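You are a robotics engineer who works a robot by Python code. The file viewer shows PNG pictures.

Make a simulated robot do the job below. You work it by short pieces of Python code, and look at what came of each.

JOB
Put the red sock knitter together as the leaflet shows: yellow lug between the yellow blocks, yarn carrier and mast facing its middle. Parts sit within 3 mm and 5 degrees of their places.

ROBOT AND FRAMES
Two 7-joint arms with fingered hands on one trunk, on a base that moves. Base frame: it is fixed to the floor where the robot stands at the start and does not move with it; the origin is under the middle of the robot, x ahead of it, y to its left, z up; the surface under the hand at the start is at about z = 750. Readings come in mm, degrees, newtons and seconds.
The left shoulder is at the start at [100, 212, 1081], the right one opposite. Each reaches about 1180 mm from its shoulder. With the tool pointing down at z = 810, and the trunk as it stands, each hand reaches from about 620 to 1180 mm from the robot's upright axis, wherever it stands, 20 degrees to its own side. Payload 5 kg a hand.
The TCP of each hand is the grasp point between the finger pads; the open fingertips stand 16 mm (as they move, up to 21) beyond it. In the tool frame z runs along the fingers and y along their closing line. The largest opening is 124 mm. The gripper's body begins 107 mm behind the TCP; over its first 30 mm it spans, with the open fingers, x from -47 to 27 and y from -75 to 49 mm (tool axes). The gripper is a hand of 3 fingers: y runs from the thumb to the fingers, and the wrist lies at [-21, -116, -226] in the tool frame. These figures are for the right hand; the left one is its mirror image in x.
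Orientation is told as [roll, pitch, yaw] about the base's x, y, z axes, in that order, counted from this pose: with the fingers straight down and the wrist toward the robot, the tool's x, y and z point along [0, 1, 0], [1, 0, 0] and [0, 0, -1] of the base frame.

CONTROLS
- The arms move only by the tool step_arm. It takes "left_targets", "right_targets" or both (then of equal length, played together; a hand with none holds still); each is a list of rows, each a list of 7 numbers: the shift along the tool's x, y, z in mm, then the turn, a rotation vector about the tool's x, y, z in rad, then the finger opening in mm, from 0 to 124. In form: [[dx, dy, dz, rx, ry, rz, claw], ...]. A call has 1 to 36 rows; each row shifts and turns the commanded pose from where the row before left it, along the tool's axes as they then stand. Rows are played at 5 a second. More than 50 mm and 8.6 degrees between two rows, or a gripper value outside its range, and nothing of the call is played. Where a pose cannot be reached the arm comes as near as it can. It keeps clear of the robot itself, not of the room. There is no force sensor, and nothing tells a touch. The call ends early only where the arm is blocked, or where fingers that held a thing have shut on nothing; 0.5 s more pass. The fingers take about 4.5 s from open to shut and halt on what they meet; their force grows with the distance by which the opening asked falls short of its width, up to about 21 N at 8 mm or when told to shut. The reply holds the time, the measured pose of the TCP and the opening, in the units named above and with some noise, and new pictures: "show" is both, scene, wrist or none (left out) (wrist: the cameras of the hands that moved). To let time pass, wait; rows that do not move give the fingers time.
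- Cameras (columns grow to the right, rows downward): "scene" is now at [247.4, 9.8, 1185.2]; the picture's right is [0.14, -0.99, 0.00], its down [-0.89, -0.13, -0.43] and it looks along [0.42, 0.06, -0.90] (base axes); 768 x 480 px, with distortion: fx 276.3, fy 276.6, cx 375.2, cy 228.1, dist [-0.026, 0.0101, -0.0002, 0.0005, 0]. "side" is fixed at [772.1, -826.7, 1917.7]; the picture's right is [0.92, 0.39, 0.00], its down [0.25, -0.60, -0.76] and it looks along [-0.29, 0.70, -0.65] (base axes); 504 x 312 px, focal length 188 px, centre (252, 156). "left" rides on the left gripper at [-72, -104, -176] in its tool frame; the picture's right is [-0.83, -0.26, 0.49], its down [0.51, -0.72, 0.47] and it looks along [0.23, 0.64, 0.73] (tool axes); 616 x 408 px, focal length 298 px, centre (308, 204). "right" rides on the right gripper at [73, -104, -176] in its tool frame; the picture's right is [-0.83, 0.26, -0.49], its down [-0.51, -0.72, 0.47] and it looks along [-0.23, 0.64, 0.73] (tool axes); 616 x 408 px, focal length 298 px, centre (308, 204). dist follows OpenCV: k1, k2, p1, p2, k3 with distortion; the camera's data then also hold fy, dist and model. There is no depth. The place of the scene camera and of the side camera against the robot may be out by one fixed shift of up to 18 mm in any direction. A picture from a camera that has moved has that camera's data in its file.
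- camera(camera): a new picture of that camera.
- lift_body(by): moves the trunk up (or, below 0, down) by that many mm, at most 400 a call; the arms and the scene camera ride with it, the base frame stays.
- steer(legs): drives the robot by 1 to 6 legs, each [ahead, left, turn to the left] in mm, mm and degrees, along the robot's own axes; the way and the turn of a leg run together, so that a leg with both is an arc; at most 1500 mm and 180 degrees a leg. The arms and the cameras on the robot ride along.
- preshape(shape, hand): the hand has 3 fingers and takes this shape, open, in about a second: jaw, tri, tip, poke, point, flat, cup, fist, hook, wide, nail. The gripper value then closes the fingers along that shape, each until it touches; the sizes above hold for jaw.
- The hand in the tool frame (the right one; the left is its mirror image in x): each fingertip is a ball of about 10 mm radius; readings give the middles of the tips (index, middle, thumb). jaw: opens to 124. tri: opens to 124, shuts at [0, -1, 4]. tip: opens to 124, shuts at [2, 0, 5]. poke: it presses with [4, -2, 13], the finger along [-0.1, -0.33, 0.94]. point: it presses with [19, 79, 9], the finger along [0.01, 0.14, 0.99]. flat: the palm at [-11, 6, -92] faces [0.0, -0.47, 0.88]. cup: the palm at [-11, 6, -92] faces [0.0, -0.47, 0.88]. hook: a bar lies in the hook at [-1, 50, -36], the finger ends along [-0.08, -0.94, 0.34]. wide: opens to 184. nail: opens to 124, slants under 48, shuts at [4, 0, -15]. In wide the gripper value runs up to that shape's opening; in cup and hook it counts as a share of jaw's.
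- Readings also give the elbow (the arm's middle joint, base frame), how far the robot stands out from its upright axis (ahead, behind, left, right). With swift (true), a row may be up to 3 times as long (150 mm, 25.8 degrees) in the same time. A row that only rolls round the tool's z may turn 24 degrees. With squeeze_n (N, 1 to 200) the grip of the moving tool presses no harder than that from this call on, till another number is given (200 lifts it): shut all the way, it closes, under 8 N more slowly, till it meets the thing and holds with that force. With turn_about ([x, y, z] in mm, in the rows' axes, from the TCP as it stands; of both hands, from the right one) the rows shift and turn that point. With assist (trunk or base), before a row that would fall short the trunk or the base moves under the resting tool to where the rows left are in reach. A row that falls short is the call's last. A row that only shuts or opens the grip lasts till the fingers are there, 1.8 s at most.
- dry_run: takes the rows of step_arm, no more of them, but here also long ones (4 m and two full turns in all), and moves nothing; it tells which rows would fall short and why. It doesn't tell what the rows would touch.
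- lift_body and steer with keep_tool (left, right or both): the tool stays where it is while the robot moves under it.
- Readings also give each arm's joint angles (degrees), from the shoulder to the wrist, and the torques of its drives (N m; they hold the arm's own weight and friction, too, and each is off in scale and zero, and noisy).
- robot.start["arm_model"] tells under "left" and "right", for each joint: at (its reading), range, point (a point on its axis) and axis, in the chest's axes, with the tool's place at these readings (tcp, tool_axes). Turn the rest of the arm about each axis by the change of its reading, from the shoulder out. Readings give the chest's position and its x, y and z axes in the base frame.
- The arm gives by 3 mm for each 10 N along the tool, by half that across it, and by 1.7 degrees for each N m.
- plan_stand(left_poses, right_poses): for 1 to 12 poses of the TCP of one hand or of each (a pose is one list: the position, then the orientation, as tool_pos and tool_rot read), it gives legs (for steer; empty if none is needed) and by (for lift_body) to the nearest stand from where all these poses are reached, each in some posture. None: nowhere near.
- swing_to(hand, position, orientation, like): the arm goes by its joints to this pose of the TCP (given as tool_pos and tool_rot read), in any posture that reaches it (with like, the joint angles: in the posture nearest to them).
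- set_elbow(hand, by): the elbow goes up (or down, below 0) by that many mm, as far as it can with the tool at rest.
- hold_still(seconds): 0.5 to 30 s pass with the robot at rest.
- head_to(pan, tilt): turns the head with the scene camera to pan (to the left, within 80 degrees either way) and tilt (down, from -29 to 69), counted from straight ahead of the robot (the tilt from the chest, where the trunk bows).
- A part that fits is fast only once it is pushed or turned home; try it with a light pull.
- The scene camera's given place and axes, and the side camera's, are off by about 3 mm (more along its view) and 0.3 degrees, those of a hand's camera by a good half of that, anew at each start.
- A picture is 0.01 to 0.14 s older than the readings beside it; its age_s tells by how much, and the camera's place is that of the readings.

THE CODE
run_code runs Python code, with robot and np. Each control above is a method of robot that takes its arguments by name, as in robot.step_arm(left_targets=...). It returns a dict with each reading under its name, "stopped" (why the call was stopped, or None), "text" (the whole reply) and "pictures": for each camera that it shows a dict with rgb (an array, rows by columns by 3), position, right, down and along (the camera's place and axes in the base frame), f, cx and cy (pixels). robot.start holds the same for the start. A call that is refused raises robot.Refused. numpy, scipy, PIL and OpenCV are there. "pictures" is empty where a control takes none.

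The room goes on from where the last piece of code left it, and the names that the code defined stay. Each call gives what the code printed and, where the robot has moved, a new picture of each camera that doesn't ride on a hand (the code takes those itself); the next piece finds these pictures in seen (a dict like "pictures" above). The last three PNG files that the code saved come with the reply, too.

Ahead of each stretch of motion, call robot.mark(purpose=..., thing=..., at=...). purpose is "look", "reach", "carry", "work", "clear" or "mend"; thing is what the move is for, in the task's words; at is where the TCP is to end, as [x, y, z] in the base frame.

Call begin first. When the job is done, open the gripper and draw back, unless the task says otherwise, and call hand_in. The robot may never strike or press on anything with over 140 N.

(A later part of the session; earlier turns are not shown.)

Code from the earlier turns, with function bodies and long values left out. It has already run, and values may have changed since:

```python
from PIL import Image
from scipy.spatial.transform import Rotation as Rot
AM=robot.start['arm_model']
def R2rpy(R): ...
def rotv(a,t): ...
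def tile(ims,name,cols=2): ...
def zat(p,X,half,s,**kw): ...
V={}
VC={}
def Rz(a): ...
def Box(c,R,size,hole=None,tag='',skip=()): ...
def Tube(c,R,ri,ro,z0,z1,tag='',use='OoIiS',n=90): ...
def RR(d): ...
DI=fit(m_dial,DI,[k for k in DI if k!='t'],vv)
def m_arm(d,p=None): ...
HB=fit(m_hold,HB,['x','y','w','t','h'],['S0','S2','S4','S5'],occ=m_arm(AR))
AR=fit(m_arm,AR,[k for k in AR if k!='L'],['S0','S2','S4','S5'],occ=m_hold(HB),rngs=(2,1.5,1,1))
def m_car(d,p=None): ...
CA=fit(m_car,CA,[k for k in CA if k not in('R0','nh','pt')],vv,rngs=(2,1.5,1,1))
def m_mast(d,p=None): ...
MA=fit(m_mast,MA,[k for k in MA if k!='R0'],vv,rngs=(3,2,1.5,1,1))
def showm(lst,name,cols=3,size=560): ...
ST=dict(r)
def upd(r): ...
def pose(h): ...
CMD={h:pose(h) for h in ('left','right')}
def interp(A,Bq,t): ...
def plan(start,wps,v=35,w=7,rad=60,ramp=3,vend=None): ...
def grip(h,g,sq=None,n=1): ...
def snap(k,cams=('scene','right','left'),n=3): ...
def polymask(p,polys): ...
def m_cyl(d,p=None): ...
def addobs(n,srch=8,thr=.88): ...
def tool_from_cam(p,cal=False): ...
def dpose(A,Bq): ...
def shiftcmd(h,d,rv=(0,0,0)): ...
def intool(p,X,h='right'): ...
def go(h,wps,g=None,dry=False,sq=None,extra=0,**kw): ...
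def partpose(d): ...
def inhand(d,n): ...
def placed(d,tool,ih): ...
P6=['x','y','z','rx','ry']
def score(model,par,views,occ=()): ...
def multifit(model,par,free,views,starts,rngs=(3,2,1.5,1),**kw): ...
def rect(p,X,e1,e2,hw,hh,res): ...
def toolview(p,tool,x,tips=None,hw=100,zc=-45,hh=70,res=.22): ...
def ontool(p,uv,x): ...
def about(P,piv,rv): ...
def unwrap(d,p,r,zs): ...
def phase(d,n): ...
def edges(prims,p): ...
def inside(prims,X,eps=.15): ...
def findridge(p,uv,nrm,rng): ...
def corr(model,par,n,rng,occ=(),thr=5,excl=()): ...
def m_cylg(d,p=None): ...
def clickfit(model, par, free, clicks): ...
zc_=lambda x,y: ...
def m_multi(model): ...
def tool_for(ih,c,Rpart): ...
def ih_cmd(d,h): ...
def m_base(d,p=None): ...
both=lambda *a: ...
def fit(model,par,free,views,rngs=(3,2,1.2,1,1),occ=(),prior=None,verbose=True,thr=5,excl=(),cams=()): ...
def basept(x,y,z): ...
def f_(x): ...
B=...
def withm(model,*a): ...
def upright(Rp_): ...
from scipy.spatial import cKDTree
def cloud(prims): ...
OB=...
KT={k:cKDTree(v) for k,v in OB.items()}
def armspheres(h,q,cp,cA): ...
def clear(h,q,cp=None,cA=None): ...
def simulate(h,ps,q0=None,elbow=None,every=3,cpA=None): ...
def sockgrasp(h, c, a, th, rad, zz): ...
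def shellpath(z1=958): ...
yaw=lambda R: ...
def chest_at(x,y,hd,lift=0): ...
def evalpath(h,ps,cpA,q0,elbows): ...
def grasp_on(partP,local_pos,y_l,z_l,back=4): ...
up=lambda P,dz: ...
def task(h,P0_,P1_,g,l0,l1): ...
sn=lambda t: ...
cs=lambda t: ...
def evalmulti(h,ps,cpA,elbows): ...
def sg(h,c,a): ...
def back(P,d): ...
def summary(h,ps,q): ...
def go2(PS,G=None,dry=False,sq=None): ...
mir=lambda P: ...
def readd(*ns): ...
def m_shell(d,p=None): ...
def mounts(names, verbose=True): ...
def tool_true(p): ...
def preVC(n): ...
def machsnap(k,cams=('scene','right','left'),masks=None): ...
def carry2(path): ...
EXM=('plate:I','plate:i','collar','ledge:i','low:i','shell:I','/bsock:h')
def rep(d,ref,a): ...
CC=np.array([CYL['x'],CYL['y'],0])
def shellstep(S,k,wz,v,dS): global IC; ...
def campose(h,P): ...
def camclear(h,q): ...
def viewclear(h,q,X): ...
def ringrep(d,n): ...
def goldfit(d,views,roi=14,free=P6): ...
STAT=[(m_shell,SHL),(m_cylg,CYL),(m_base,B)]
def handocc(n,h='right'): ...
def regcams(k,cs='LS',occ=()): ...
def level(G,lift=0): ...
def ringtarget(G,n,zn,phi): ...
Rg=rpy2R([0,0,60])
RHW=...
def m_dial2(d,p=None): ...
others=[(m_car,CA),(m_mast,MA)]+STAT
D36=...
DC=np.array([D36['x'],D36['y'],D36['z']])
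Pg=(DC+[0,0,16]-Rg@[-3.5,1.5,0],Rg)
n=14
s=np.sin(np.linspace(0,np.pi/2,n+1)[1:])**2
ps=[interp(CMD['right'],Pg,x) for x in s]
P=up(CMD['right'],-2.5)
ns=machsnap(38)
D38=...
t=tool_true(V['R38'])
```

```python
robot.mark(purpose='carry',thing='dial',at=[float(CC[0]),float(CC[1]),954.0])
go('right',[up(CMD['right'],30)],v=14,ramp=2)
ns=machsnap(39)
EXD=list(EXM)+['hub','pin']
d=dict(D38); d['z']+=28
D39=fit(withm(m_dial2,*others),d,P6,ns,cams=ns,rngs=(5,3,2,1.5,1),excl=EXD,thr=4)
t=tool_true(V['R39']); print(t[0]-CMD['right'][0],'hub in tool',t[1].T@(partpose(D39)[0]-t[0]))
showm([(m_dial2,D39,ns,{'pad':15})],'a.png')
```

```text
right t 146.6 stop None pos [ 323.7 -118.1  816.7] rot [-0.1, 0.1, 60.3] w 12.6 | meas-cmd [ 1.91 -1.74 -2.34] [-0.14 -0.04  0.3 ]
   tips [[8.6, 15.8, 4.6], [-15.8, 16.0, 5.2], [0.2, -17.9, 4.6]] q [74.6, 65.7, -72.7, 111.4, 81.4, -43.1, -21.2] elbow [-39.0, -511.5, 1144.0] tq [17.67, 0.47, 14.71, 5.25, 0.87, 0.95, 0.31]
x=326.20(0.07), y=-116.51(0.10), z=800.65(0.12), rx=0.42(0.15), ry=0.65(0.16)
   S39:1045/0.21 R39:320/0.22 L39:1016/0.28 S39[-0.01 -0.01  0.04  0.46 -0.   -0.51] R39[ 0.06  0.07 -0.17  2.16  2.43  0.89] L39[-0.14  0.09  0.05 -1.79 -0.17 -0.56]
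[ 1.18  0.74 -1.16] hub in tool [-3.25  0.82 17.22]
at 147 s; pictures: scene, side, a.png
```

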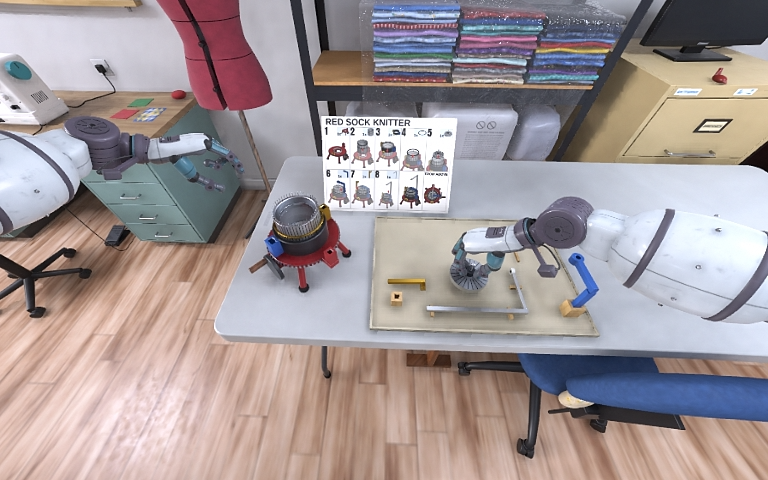

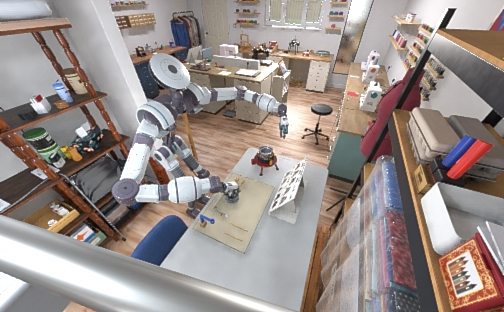

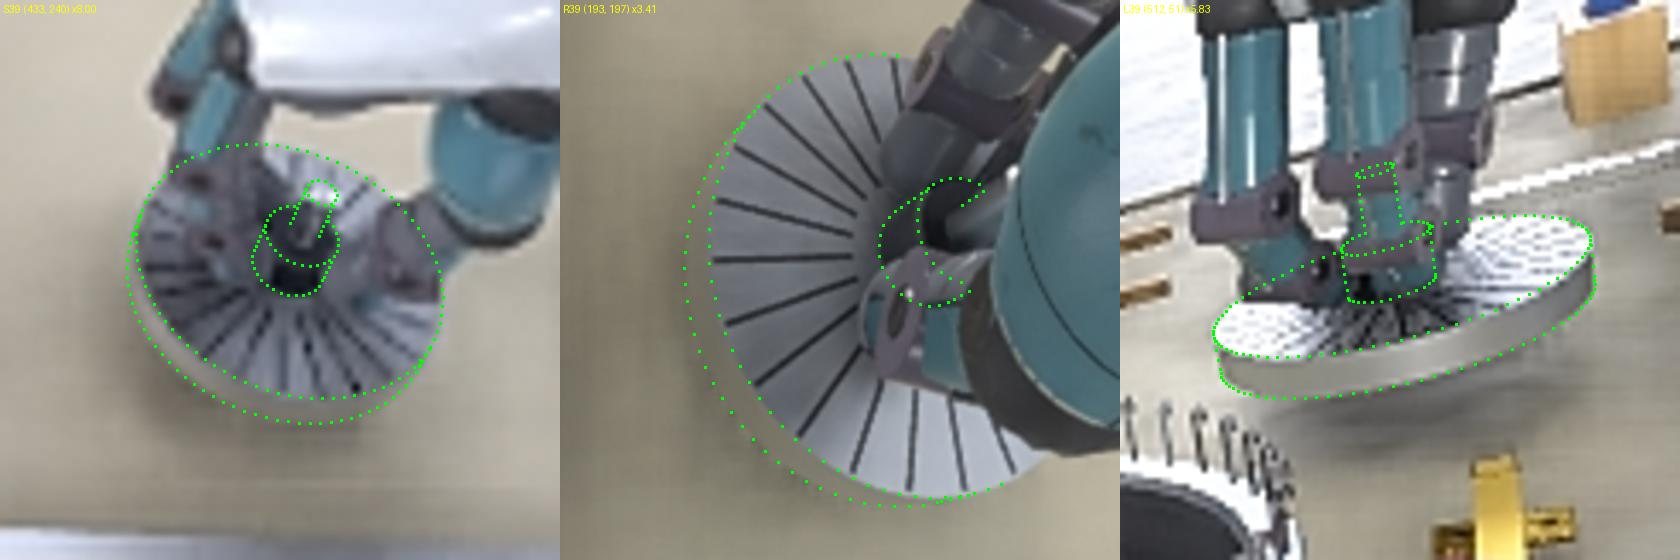

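```python
ic=ih_cmd(D39,'right')
Rd=CMD['right'][1]@ic[1]
Ph=tool_for(ic,[CC[0],CC[1],972],Rd)
w1=(CMD['right'][0]+[10,40,170],Ph[1]); w2=up(Ph,45)
wps=[w1,w2,Ph]
if go('right',wps,dry=True,rad=[110,40]):
    go('right',wps,rad=[110,40])
    ns=machsnap(40)
    d=placed(D39,CMD['right'],ic)
    showm([(m_dial2,d,ns,{'pad':25})],'a.png')
```

```text
20 rows: every row is in reach
right fingertips at the last pose, as now bent (base frame): [[415.0, 345.0, 982.0], [436.0, 333.0, 982.0], [406.0, 311.0, 983.0]]
right t 151.0 stop None pos [416.1 325.9 987.6] rot [-0.1, 0.1, 60.3] w 13.0 | meas-cmd [ 2.31 -1.74 -2.78] [-0.14 -0.04  0.3 ]
   tips [[8.6, 15.8, 4.6], [-15.8, 16.0, 5.2], [0.4, -17.2, 2.5]] q [95.9, 16.7, -75.4, 94.2, 64.4, -64.4, 15.1] elbow [224.2, -192.7, 1147.3] tq [30.29, -12.56, 15.95, 4.37, -0.09, 1.1, 0.36]
at 151 s; pictures: scene, side, a.png
```

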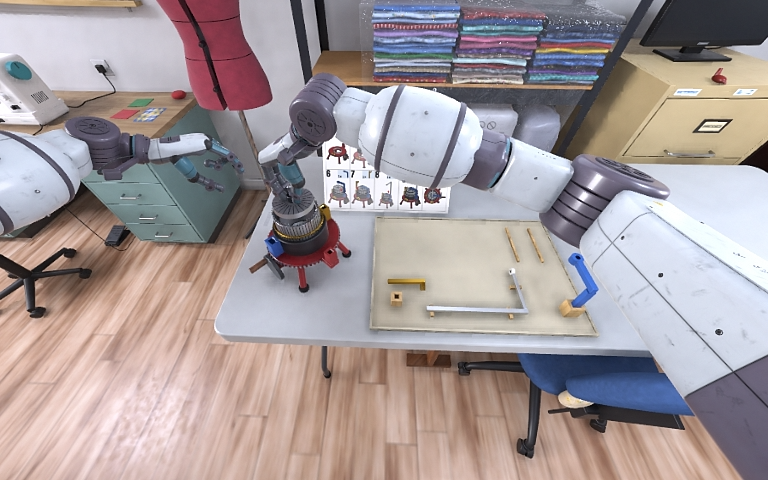

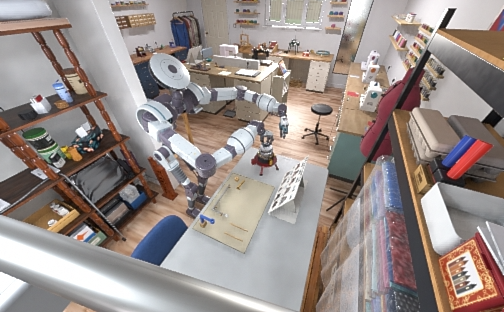

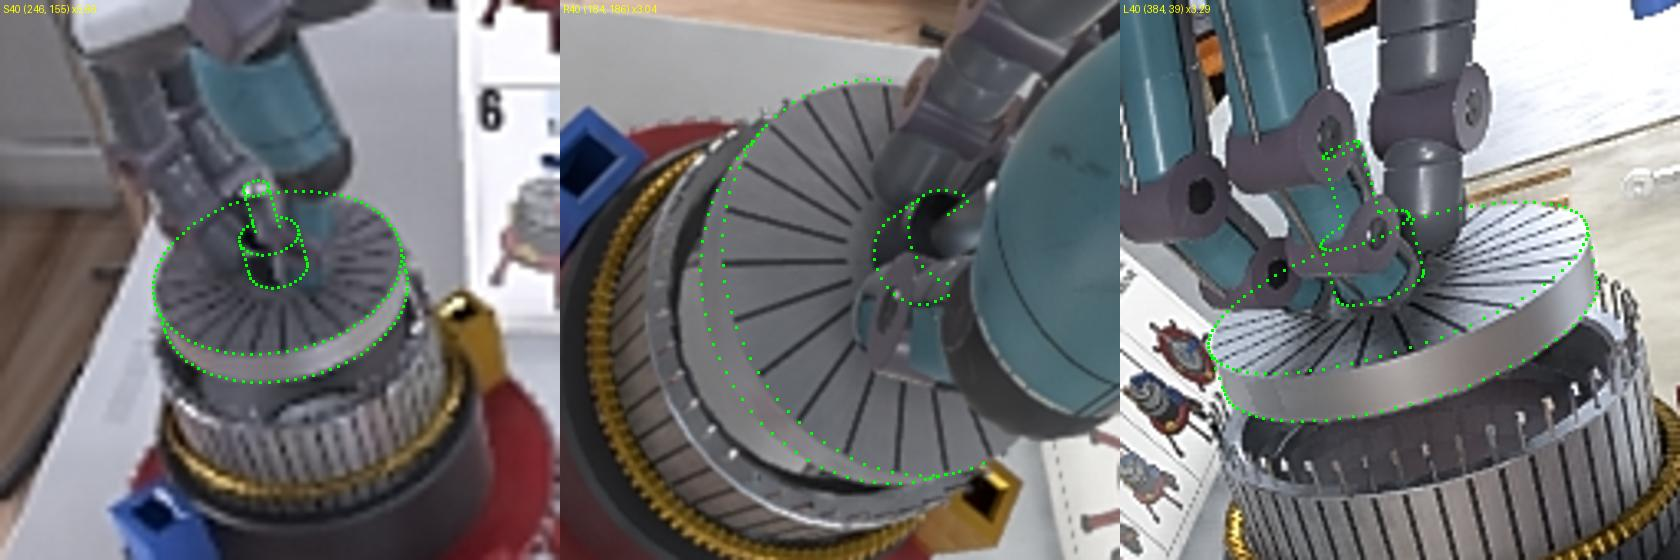

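```python
D40=fit(withm(m_dial2,*STAT),d,P6,ns,cams=ns,rngs=(3,2,1.5,1),excl=EXD,thr=3); rep(D40,CC,0)
for sub in (['S40','L40'],['R40','L40']):
    rep(fit(withm(m_dial2,*STAT),D40,P6,sub,rngs=(1.5,1),excl=EXD,thr=3,verbose=False),CC,0)
t=tool_true(V['R40']); print(t[0]-CMD['right'][0],'hub in tool',t[1].T@(partpose(D40)[0]-t[0]))
showm([(withm(m_dial2,STAT[1]),D40,ns,{'box':([*CC[:2],945],65)})],'a.png',size=660)
```

```text
x=418.18(0.05), y=327.03(0.06), z=971.76(0.08), rx=-1.18(0.10), ry=-1.01(0.12)
   S40:596/0.22 R40:530/0.28 L40:750/0.25 S40[-0.02 -0.01  0.01 -0.18 -0.07 -0.33] R40[ 0.01 -0.19 -0.06  1.28  1.17 -1.25] L40[-0.12  0.14 -0.02 -2.17 -1.04 -0.4 ]
off -0.02 -0.46 z 971.76 axis [-0.36  0.76] yaw err -0.00
off 0.10 -0.54 z 971.85 axis [-0.37  0.91] yaw err -0.00
off -0.12 -0.47 z 971.73 axis [-0.66  0.6 ] yaw err 0.00
[ 1.44  0.35 -3.11] hub in tool [-2.98  0.59 15.53]
at 151 s; pictures: a.png
```

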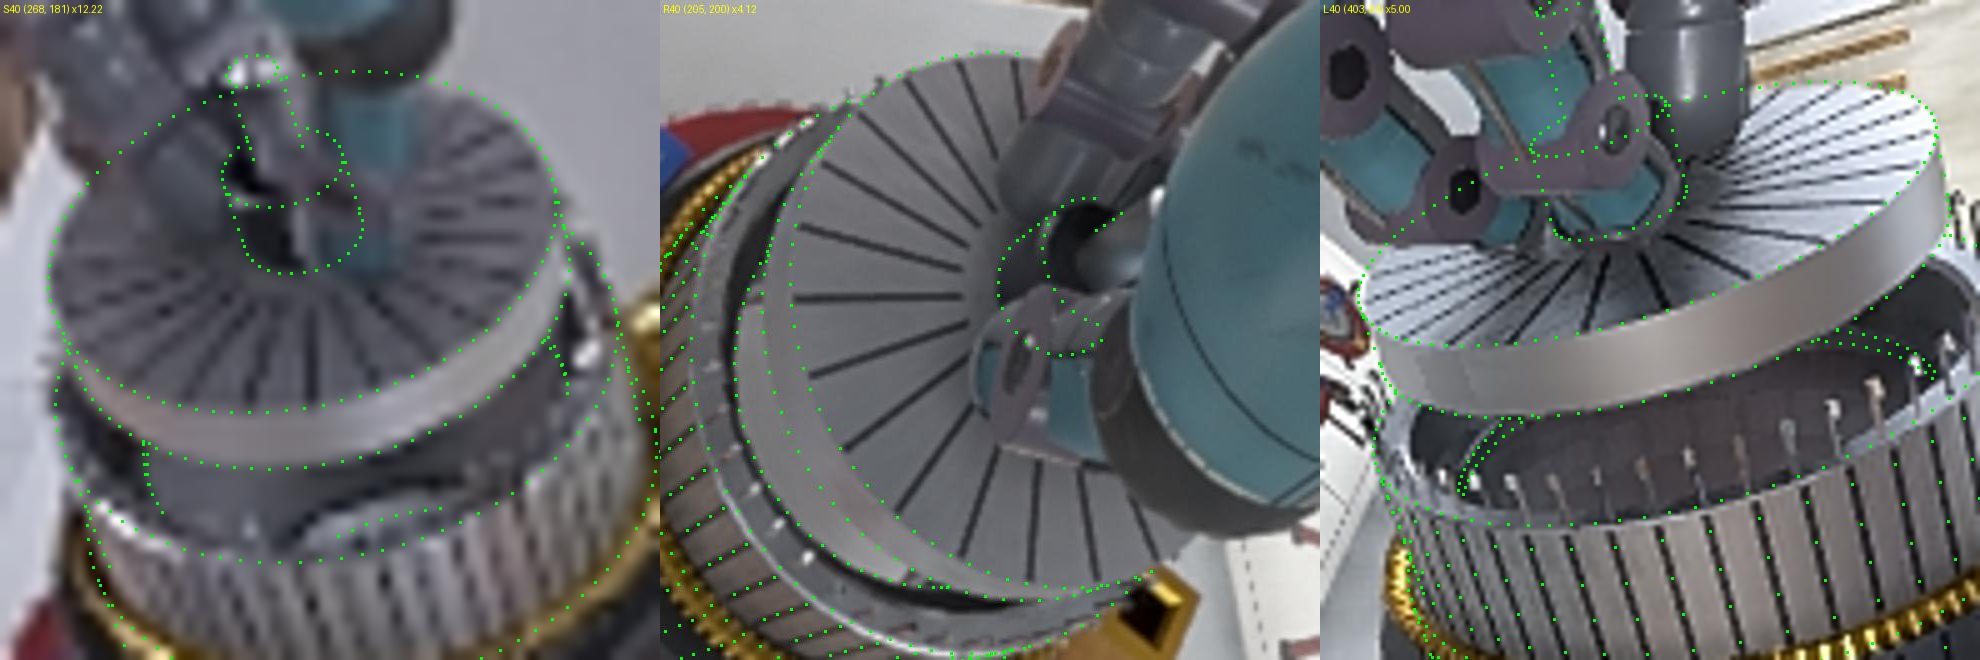

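```python
ic=ih_cmd(D40,'right'); Rd=upright(partpose(D40)[1])
go('right',[tool_for(ic,[CC[0],CC[1],954.5],Rd)],v=7,ramp=1)
ns=machsnap(41)
D41=fit(withm(m_dial2,*STAT),placed(D40,CMD['right'],ic),P6,ns,cams=ns,rngs=(3,2,1.5,1),excl=EXD,thr=3); rep(D41,CC,0)
showm([(withm(m_dial2,STAT[1]),D41,ns,{'box':([*CC[:2],945],65)}),(withm(m_dial2,STAT[1]),D41,ns,{'box':([*CC[:2],945],65),'dots':False})],'a.png',size=600)
```

```text
right t 152.2 stop None pos [416.3 326.2 969.5] rot [0.2, -0.3, 60.1] w 13.0 | meas-cmd [ 2.37 -1.65 -3.66] [-0.4  -0.34  0.1 ]
   tips [[8.6, 15.8, 4.6], [-15.8, 16.0, 5.2], [0.4, -17.2, 2.5]] q [94.4, 16.9, -75.7, 94.0, 63.3, -63.0, 14.7] elbow [221.4, -195.9, 1135.7] tq [30.14, -13.22, 16.04, 4.51, 0.16, 1.14, 0.31]
x=417.73(0.05), y=328.02(0.05), z=953.26(0.08), rx=0.04(0.10), ry=-0.35(0.11)
   S41:572/0.23 R41:515/0.28 L41:729/0.24 S41[-0.01 -0.01  0.    0.   -0.01 -0.22] R41[ 0.21 -0.   -0.08  1.76  2.42 -0.51] L41[-0.12  0.15 -0.01 -2.18 -0.9  -0.58]
off -0.47 0.53 z 953.26 axis [-0.35 -0.04] yaw err -0.00
at 152 s; pictures: scene, side, a.png
```

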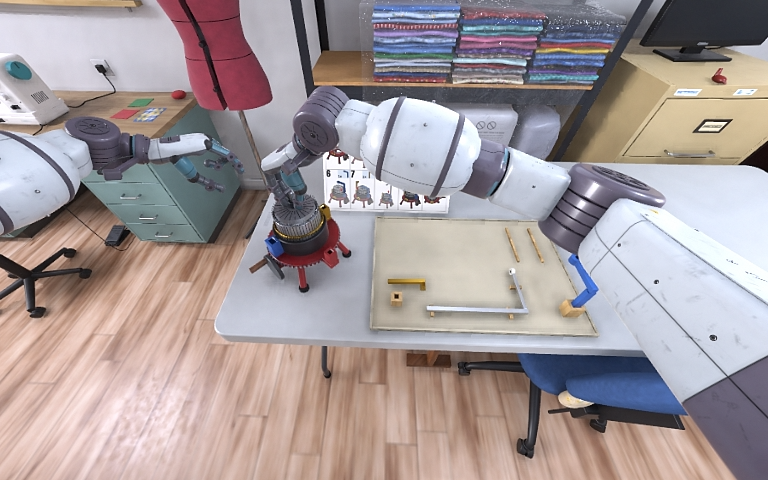

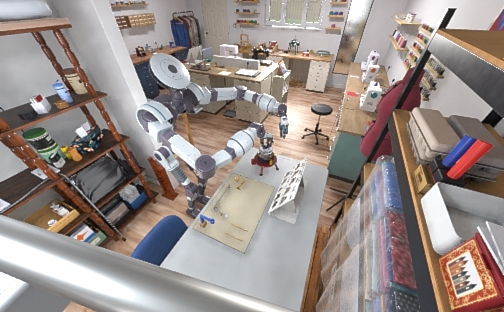

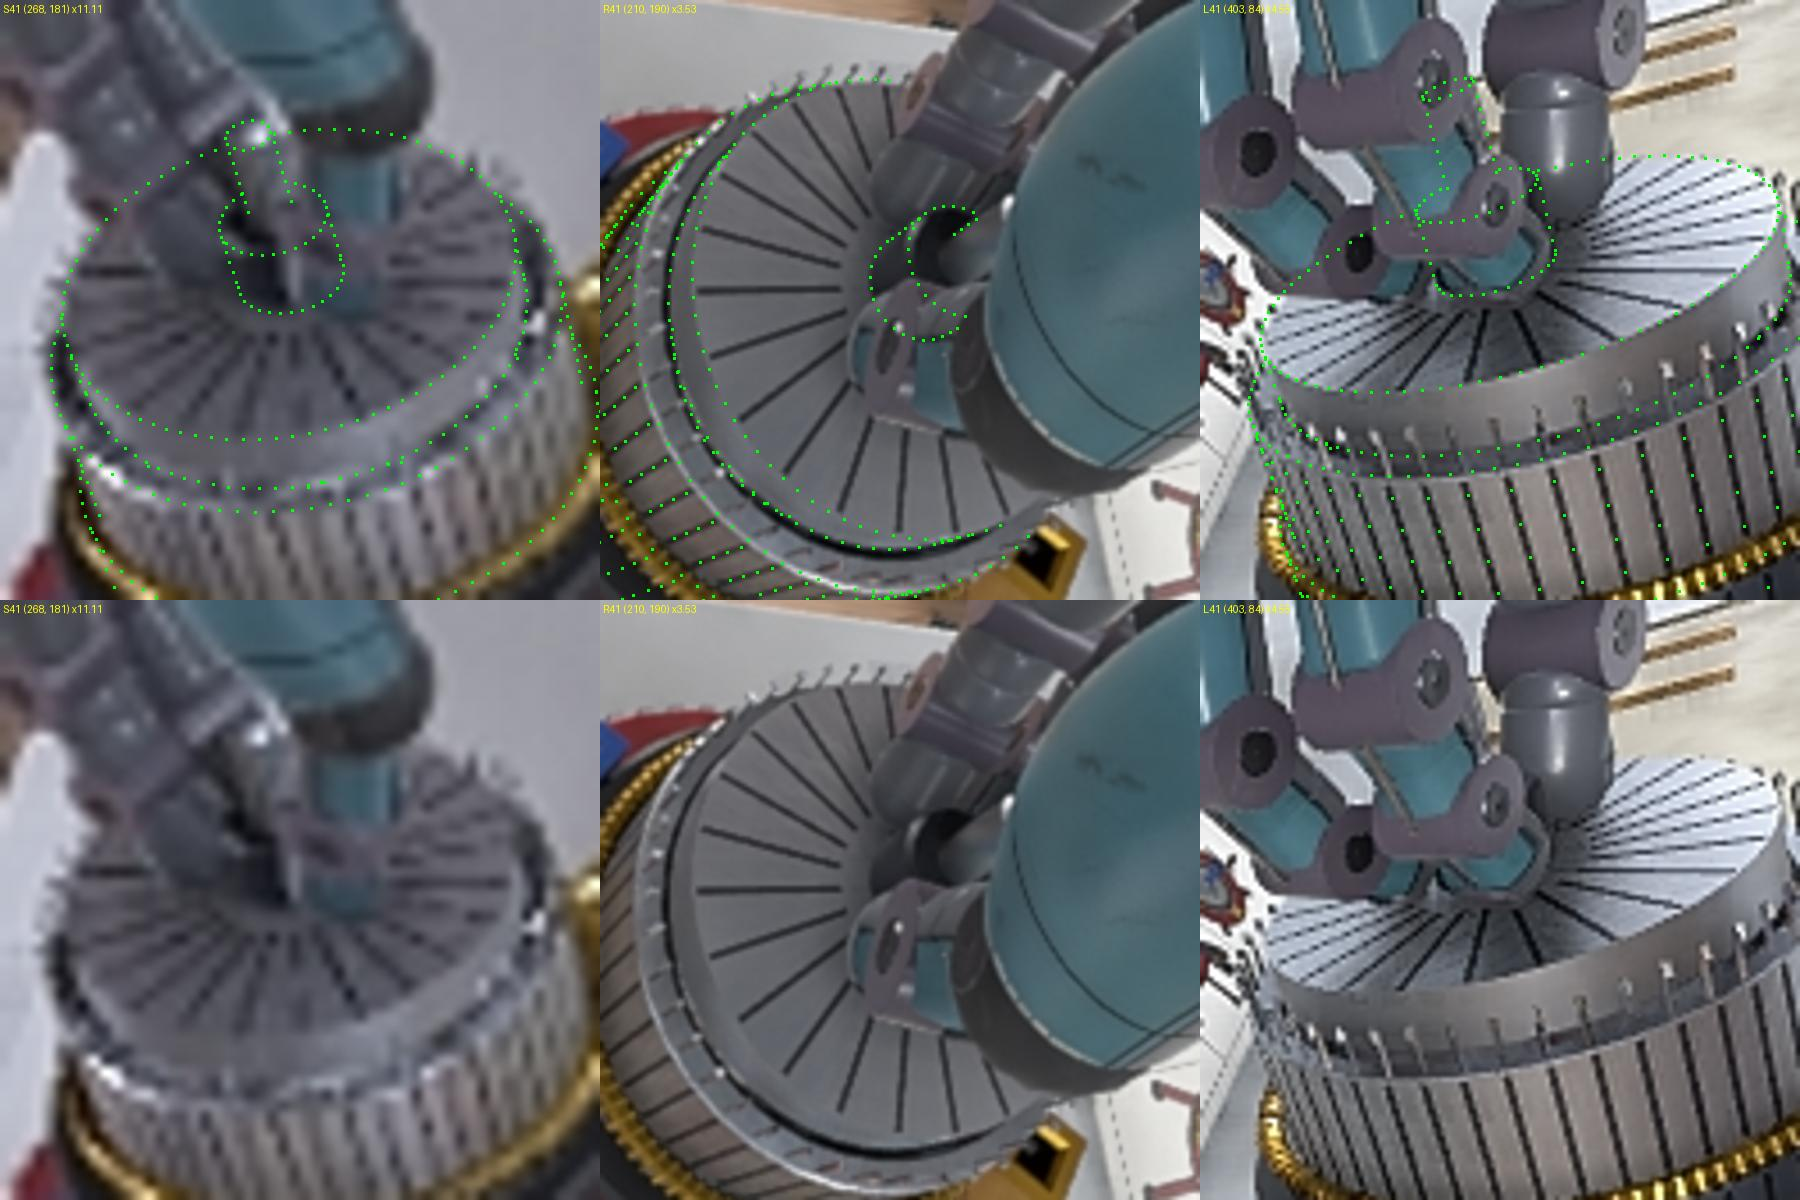

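```python
p,R=CMD['right']
go('right',[(p+[.3,-.35,-2],R),(p+[.3,-.35,-19.3],R)],v=4,ramp=1,rad=1)
ns=machsnap(42)
d=dict(D41); d['z']=936.5
D42=fit(withm(m_dial2,*STAT),d,P6,ns,cams=ns,rngs=(3,2,1.5,1),excl=EXD,thr=3); rep(D42,CC,0)
showm([(withm(m_dial2,STAT[1]),D42,ns,{'box':([*CC[:2],945],65)}),(withm(m_dial2,STAT[1]),D42,ns,{'box':([*CC[:2],945],65),'dots':False})],'a.png',size=600)
```

```text
right t 153.6 stop None pos [415.2 326.4 955. ] rot [0.1, -0.4, 60.3] w 13.1 | meas-cmd [ 0.97 -1.1   1.14] [-0.37 -0.47  0.3 ]
   tips [[8.6, 15.8, 4.6], [-15.8, 16.0, 5.2], [1.2, -16.3, 2.8]] q [93.2, 16.9, -76.1, 93.6, 62.3, -62.0, 14.4] elbow [217.2, -194.3, 1126.4] tq [26.35, -13.49, 13.07, 3.34, 0.07, 0.67, 0.31]
x=417.64(0.05), y=327.42(0.05), z=936.91(0.08), rx=0.27(0.09), ry=0.10(0.11)
   S42:530/0.25 R42:447/0.28 L42:701/0.23 S42[-0.   -0.01  0.    0.01  0.04 -0.21] R42[-0.06 -0.28 -0.    1.54  0.67 -0.72] L42[-0.25  0.07  0.05 -0.92 -1.5  -1.7 ]
off -0.57 -0.07 z 936.91 axis [ 0.1  -0.27] yaw err -0.00
at 154 s; pictures: scene, side, a.png
```

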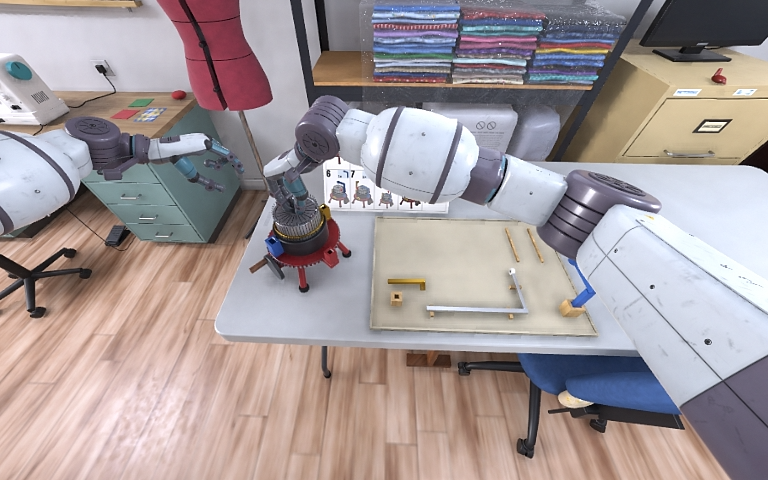

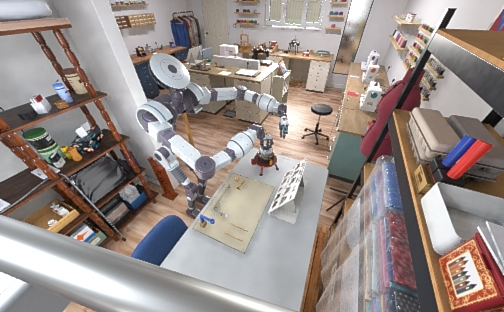

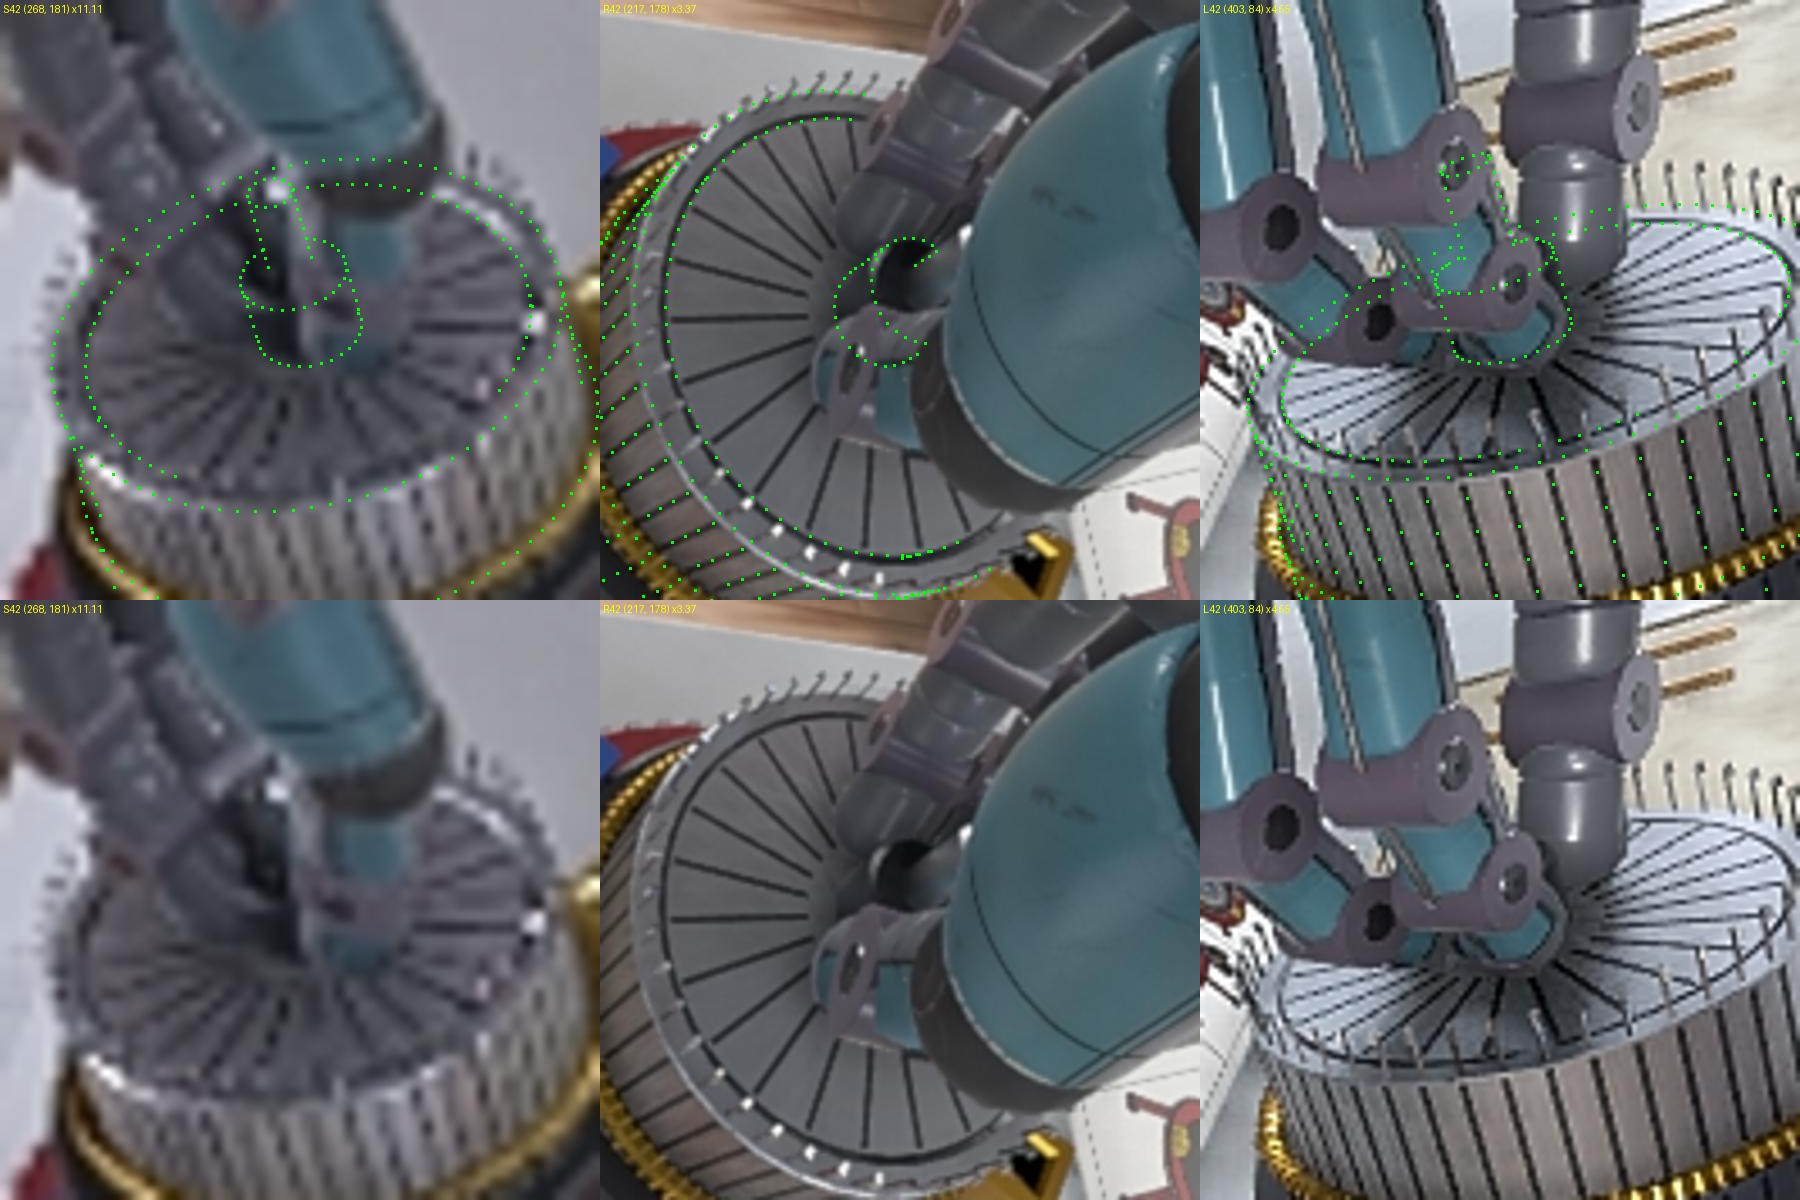

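```python
DIF=dict(D42)
OB['dial']=cloud(m_dial2(DIF)); KT['dial']=cKDTree(OB['dial'])
cpA=(np.array(ST['chest position']),ST['chest axes'])
A42=fit(m_arm,AR,['x','y','z','a','rx','ry'],['S36','S37','S39','L35','L36'],rngs=(2,1.5,1),excl=['post'] if False else (),thr=4)
print(AR['x'],AR['y'],AR['z'],AR['a'])
q0=np.array(ST['right_joint angles'])
ARP=partpose(AR); ARF=(np.r_[basept(0,82.76,0)[:2],973],Rz(B['a']-90))
for tilt in (0,-10,-20):
    g=([22,0,-6],[0,cs(tilt),-sn(tilt)],[0,-sn(tilt),-cs(tilt)])
    Pg=grasp_on(ARP,*g); Pp=grasp_on(ARF,*g)
    print(R2rpy(Pg[1]),Pg[0],R2rpy(Pp[1]),Pp[0])
    ps=plan(CMD['right'],[up(CMD['right'],70),up(Pg,110),Pg])
    a=summary('right',ps,q0); ps2=plan(Pg,[up(Pg,150),up(Pp,130),Pp]); b=summary('right',ps2,a[3])
    print(tilt,a[0],a[1],a[2][-1],a[3].round(),camclear('right',a[3]),'|',b[0],b[1],b[2][-1],b[3].round(),camclear('right',b[3]))
print(AM['right']['range'], V['L42']['position'])
```

```text
x=240.25(0.07), y=-358.84(0.13), z=877.15(0.10), a=-1.80(0.11), rx=-0.50(0.15), ry=1.02(0.07)
   S36:220/0.11 S37:176/0.13 S39:220/0.11 L35:184/0.21 L36:188/0.40 
239.90545399137093 -357.945028646817 877.3827555342424 -1.8809973280790098
[ 1.    0.17 88.12] [ 261.86 -358.67  875.  ] [ 0.   0.  47.3] [373.75 368.26 971.  ]
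0 (30, 4, 11) (57, 'dial', 22, 0) [-135. -557. 1220.] [ 72.  81. -65.  97. 120. -68. -84.] 20 | (24, 4, 14) (75, 'bluearm', 22, 0) [ 227. -162. 1139.] [ 96.  13. -79.  99.  51. -69.  39.] 90
[ 1.01 -9.83 87.94] [ 261.83 -359.37  874.94] [ -0.  -10.   47.3] [373.28 367.75 970.94]
-10 (30, 4, 10) (57, 'dial', 22, 0) [-138. -557. 1211.] [ 67.  81. -61.  92. 132. -70. -94.] 20 | (22, 4, 15) (74, 'bluearm', 22, 0) [ 208. -190. 1102.] [ 90.  16. -77. 105.  40. -64.  41.] 92
[  1.06 -19.83  87.76] [ 261.81 -360.04  874.76] [  0.  -20.   47.3] [372.82 367.26 970.76]
-20 (22, 5, 22) (57, 'dial', 22, 0) [-137. -554. 1196.] [  61.   79.  -56.   86.  142.  -74. -101.] 19 | (20, 4, 16) (69, 'machine', 22, 30) [ 180. -210. 1055.] [ 83.  19. -74. 109.  29. -58.  43.] 94
[[-66.0, 170.0], [-23.0, 147.0], [-147.0, 147.0], [2.0, 144.0], [-164.0, 164.0], [-115.0, 115.0], [-172.0, 172.0]] [ 361.72  628.85 1089.64]
at 154 s; pictures: none, as the robot has not moved
```

```python
print('dial pick',camclear('right',np.array([73.5,64.8,-74,109.6,80.7,-41,-22])),'left now',camclear('left',np.array(ST['left_joint angles'])))
def gl(lean,tilt):
    # local axes of the tool on the blue arm: lean about the closing line, tilt about the beam
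    Q=rotv(np.array([1.,0,0]),np.radians(tilt))@rotv(np.array([0,1.,0]),np.radians(lean))
    return Q@[0,1,0],Q@[0,0,-1]
for lean in (-30,-20,-10,0,10,20):
  for tilt in (0,15):
    g=([22,0,-6],*gl(lean,tilt))
    Pg=grasp_on(ARP,*g); Pp=grasp_on(ARF,*g)
    ps=plan(CMD['right'],[up(CMD['right'],70),up(Pg,110),Pg])
    a=summary('right',ps,q0); ps2=plan(Pg,[up(Pg,150),up(Pp,130),Pp]); b=summary('right',ps2,a[3])
    print(lean,tilt,R2rpy(Pg[1]).round(),a[0],a[1],a[2][-1],a[3].round(),camclear('right',a[3]),'|',b[0],b[2][-1],camclear('right',b[3]))
```

```text
dial pick 68 left now 45
-30 0 [-29.   0.  88.] (19, 4, 14) (57, 'dial', 22, 0) [-218. -570. 1281.] [  76.   94.  -80.  111.  130.  -34. -112.] 66 | (8, 4, 12) [ 222.  -89. 1108.] 81
-30 15 [-29. -15.  88.] (4, 5, 25) (57, 'dial', 22, 0) [-212. -570. 1276.] [  71.   93.  -79.  104.  160.  -41. -136.] 69 | (4, 5, 0) [ 176. -115. 1019.] 82
-20 0 [-19.   0.  88.] (22, 4, 14) (57, 'dial', 22, 0) [-194. -568. 1266.] [  73.   90.  -73.  107.  124.  -45. -100.] 55 | (13, 4, 13) [ 227. -115. 1125.] 86
-20 15 [-19. -15.  88.] (14, 5, 25) (57, 'dial', 22, 0) [-191. -568. 1260.] [  65.   90.  -69.  100.  150.  -50. -120.] 57 | (10, 4, 15) [ 190. -147. 1049.] 88
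-10 0 [-9.  0. 88.] (26, 4, 13) (57, 'dial', 22, 0) [-166. -565. 1245.] [ 72.  86. -68. 103. 122. -57. -91.] 39 | (18, 4, 14) [ 228. -140. 1135.] 89
-10 15 [ -9. -15.  88.] (22, 5, 23) (57, 'dial', 22, 0) [-167. -564. 1234.] [  63.   85.  -63.   95.  142.  -60. -107.] 42 | (15, 4, 16) [ 195. -176. 1067.] 91
0 0 [ 1.  0. 88.] (30, 4, 11) (57, 'dial', 22, 0) [-135. -557. 1220.] [ 72.  81. -65.  97. 120. -68. -84.] 20 | (24, 4, 14) [ 227. -162. 1139.] 90
0 15 [  1. -15.  88.] (27, 5, 22) (57, 'dial', 22, 0) [-138. -556. 1205.] [ 64.  80. -59.  89. 137. -72. -98.] 20 | (21, 4, 15) [ 196. -201. 1080.] 93
10 0 [11.  0. 88.] (31, 6, 21) (57, 'dial', 22, 0) [-102. -546. 1196.] [ 73.  76. -64.  91. 120. -79. -79.] 1 | (28, 6, 4) [ 223. -182. 1139.] 91
10 15 [ 11. -15.  88.] (29, 5, 22) (57, 'dial', 22, 0) [-106. -543. 1175.] [ 65.  75. -57.  83. 133. -83. -90.] -2 | (26, 4, 17) [ 194. -222. 1089.] 93
20 0 [21.  0. 88.] (21, 6, 22) (57, 'dial', 22, 0) [ -69. -531. 1173.] [ 74.  71. -63.  84. 119. -89. -74.] -16 | (19, 6, 4) [ 218. -199. 1134.] 90
20 15 [ 21. -15.  88.] (19, 6, 22) (57, 'dial', 22, 0) [ -72. -525. 1150.] [ 68.  69. -57.  76. 131. -93. -84.] -23 | (18, 6, 3) [ 192. -238. 1097.] 92
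at 154 s; pictures: none, as the robot has not moved
```

```python
A0=dict(AR); A0.update(x=240.1,y=-358.4,z=877.3); ARP=partpose(A0)
gA=([26,0,-6.5],*gl(-11,0)); Pg=grasp_on(ARP,*gA)
CMD['right']=(CMD['right'][0]+[1.2,0.3,-1.0],Rz(.2)@CMD['right'][1])
wps=[up(CMD['right'],75),(up(Pg,100)[0]+[0,40,0],Pg[1]),up(Pg,28)]
ps=plan(CMD['right'],wps,rad=[35,60]); print(len(ps),summary('right',ps,q0)[:2])
gs=[24,24,26,30,34]+[36]*(len(ps)-5)
if go2({'right':ps},{'right':gs},dry=True):
    robot.mark(purpose='clear',thing='dial',at=[float(x) for x in wps[0][0]])
    grip('right',24)
    robot.mark(purpose='reach',thing='blue arm',at=[float(x) for x in Pg[0]])
    go2({'right':ps},{'right':gs},sq=200)
    ns=machsnap(43)
    im=Image.fromarray(V['R43']['rgb']); im.resize((im.width*2,im.height*2),Image.BICUBIC).save('R.png')
    showm([(m_arm,A0,ns,{})],'a.png')
    print(camclear('right',np.array(ST['right_joint angles'])))
```

```text
26 ((26, 4, 12), (56, 'dial', 22, 0))
26 rows: every row is in reach
right fingertips at the last pose, as now bent (base frame): [[256.0, -344.0, 895.0], [280.0, -345.0, 899.0], [263.0, -378.0, 899.0]]
right t 155.1 stop None pos [414.9 325.5 953.7] rot [0.2, -0.4, 60.3] w 27.9 | meas-cmd [-0.53 -2.3   0.84] [-0.32 -0.39  0.1 ]
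   tips [[8.8, 22.8, 5.3], [-15.9, 22.3, 5.4], [0.8, -22.5, 2.9]] q [93.2, 16.9, -76.1, 93.6, 62.3, -62.0, 14.4] elbow [213.4, -196.1, 1122.7] tq [26.3, -12.14, 12.98, 3.33, -0.04, 0.41, 0.24]
right t 160.8 stop None pos [ 262.5 -360.   900.2] rot [-9.9, 0.1, 87.9] w 35.4 | meas-cmd [-2.77 -0.77 -2.09] [ 0.07  0.1  -0.22]
   tips [[9.1, 28.2, 5.4], [-16.2, 28.2, 5.5], [-0.1, -29.2, 3.6]] q [70.8, 87.2, -64.3, 103.9, 121.9, -57.8, -90.2] elbow [-172.8, -568.2, 1252.3] tq [9.73, 7.59, 14.06, -0.75, 1.21, 0.14, 0.36]
37
at 161 s; pictures: scene, side, R.png, a.png
```

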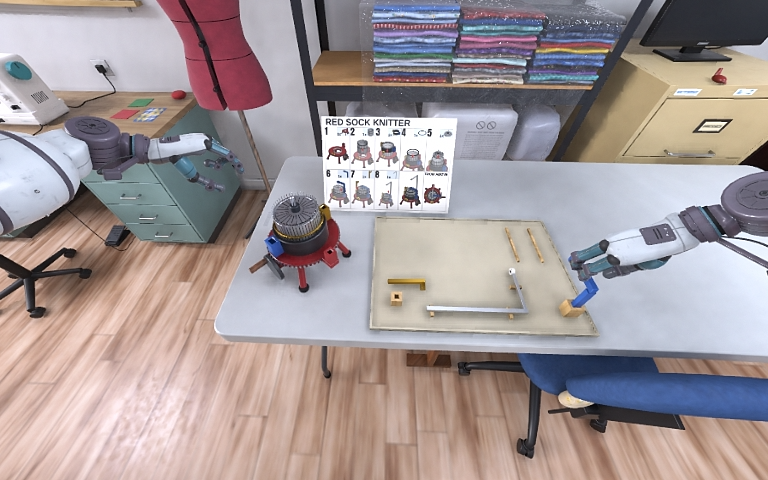

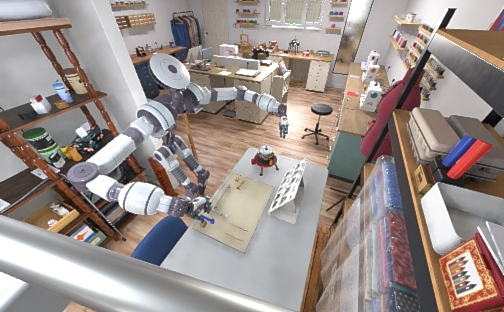

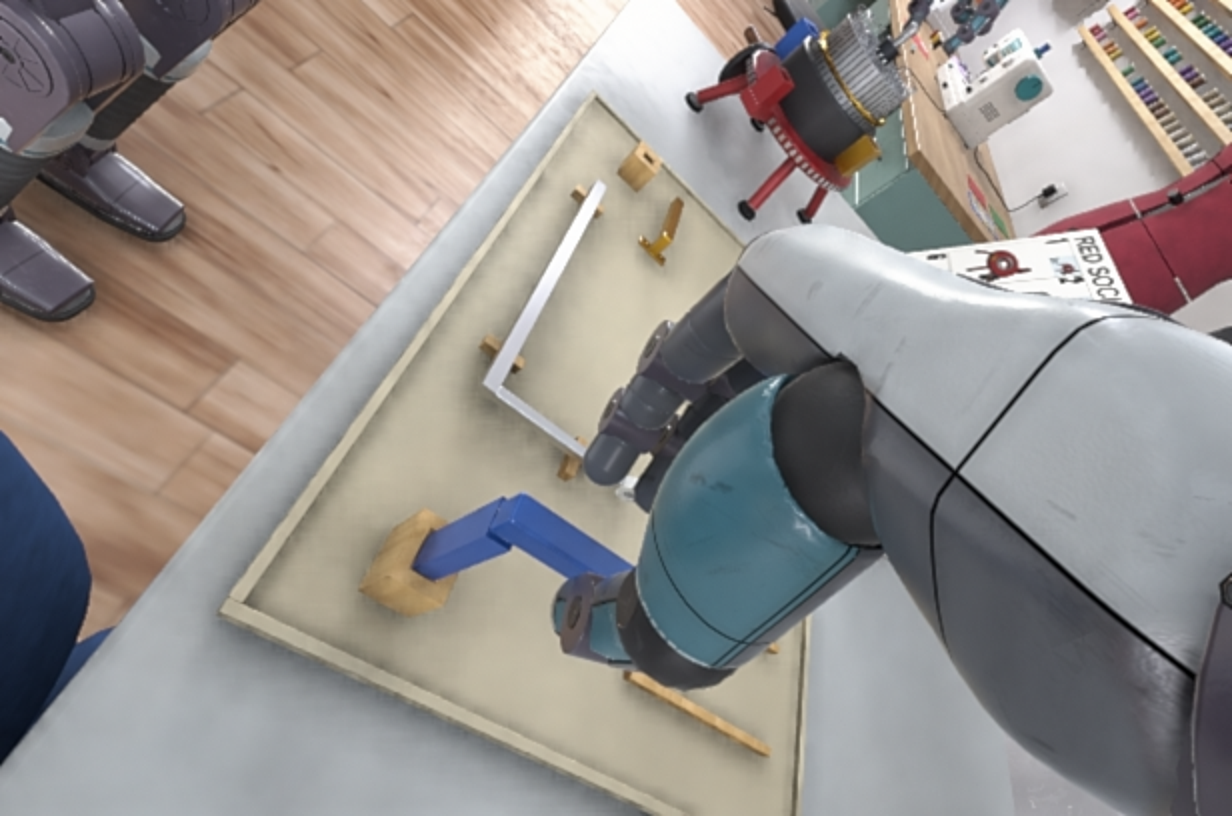

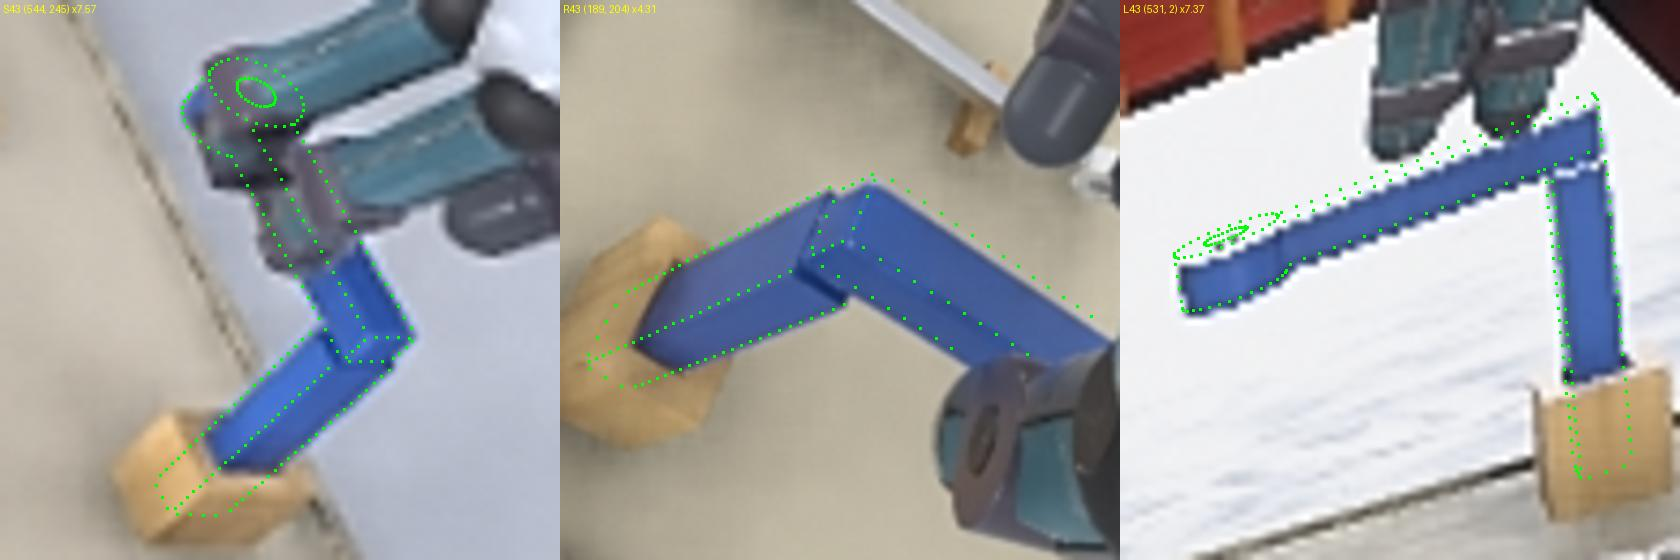

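```python
DIF=fit(withm(m_dial2,*STAT),DIF,P6+['hh','hp','rp','rh'],['S43','L43'],cams=['S43','L43'],rngs=(2,1.5,1),excl=EXM,thr=3); rep(DIF,CC,0)
STAT.append((m_dial2,DIF))
hb=[Box(np.array([HB['x'],HB['y'],760+HB['h']/2]),Rz(HB['a']),[HB['w'],HB['t'],HB['h']],tag='hb')]
others=[(m_car,CA),(m_mast,MA)]+STAT
print(VC['R43'])
A43=fit(withm(m_arm,*others),A0,['x','y','z','a','rx','ry','bw','bh'],['R43','S43','S36','S39','S0'],cams=['R43','S43'],rngs=(4,3,2,1.5,1),excl=list(EXM)+['S43/eye','S43/beam'],thr=3,occ=hb)
t=tool_true(V['R43']); print(t[0]-CMD['right'][0],t[0]-pose('right')[0],np.degrees(Rot.from_matrix(t[1]@CMD['right'][1].T).as_rotvec()))
c,Ra=partpose(A43); print('grip point in tool',t[1].T@(c+Ra@[26,0,-6.5]-t[0]))
showm([(m_arm,A43,['R43','S39','S0'],{'occ':hb}),(m_mast,MA,['R43'],{}),(both(*STAT),{},['R43','L43'],{})],'a.png')
```

```text
x=419.02(0.06), y=327.01(0.14), z=937.09(0.10), rx=0.09(0.10), ry=0.03(0.11), hh=17.99(0.12), hp=41.44(0.18), rp=4.99(0.11), rh=10.90(0.08)
   S43:621/0.29 L43:797/0.23 S43[-0.01 -0.01  0.   -0.08 -0.08 -0.32] L43[-0.2   0.04  0.02 -1.13 -1.54 -0.91]
off 0.81 -0.48 z 937.09 axis [ 0.03 -0.09] yaw err -0.00
[0.   0.   0.   1.31 2.14 0.42]
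x=240.45(0.07), y=-360.15(0.10), z=875.62(0.12), a=-1.50(0.11), rx=0.17(0.13), ry=0.70(0.09), bw=13.31(0.13), bh=13.79(0.12)
   R43:962/0.26 S43:1054/0.20 S36:1198/0.19 S39:1180/0.20 S0:790/0.21 R43[-0.1  -0.15  0.08  1.69  1.1  -0.44] S43[-0.01 -0.01  0.03  0.22 -0.14 -0.46]
[-2.74 -0.91 -1.48] [ 0.03 -0.15  0.61] [ 0.28 -0.01 -0.18]
grip point in tool [ 1.77 -0.59 32.19]
at 161 s; pictures: a.png
```

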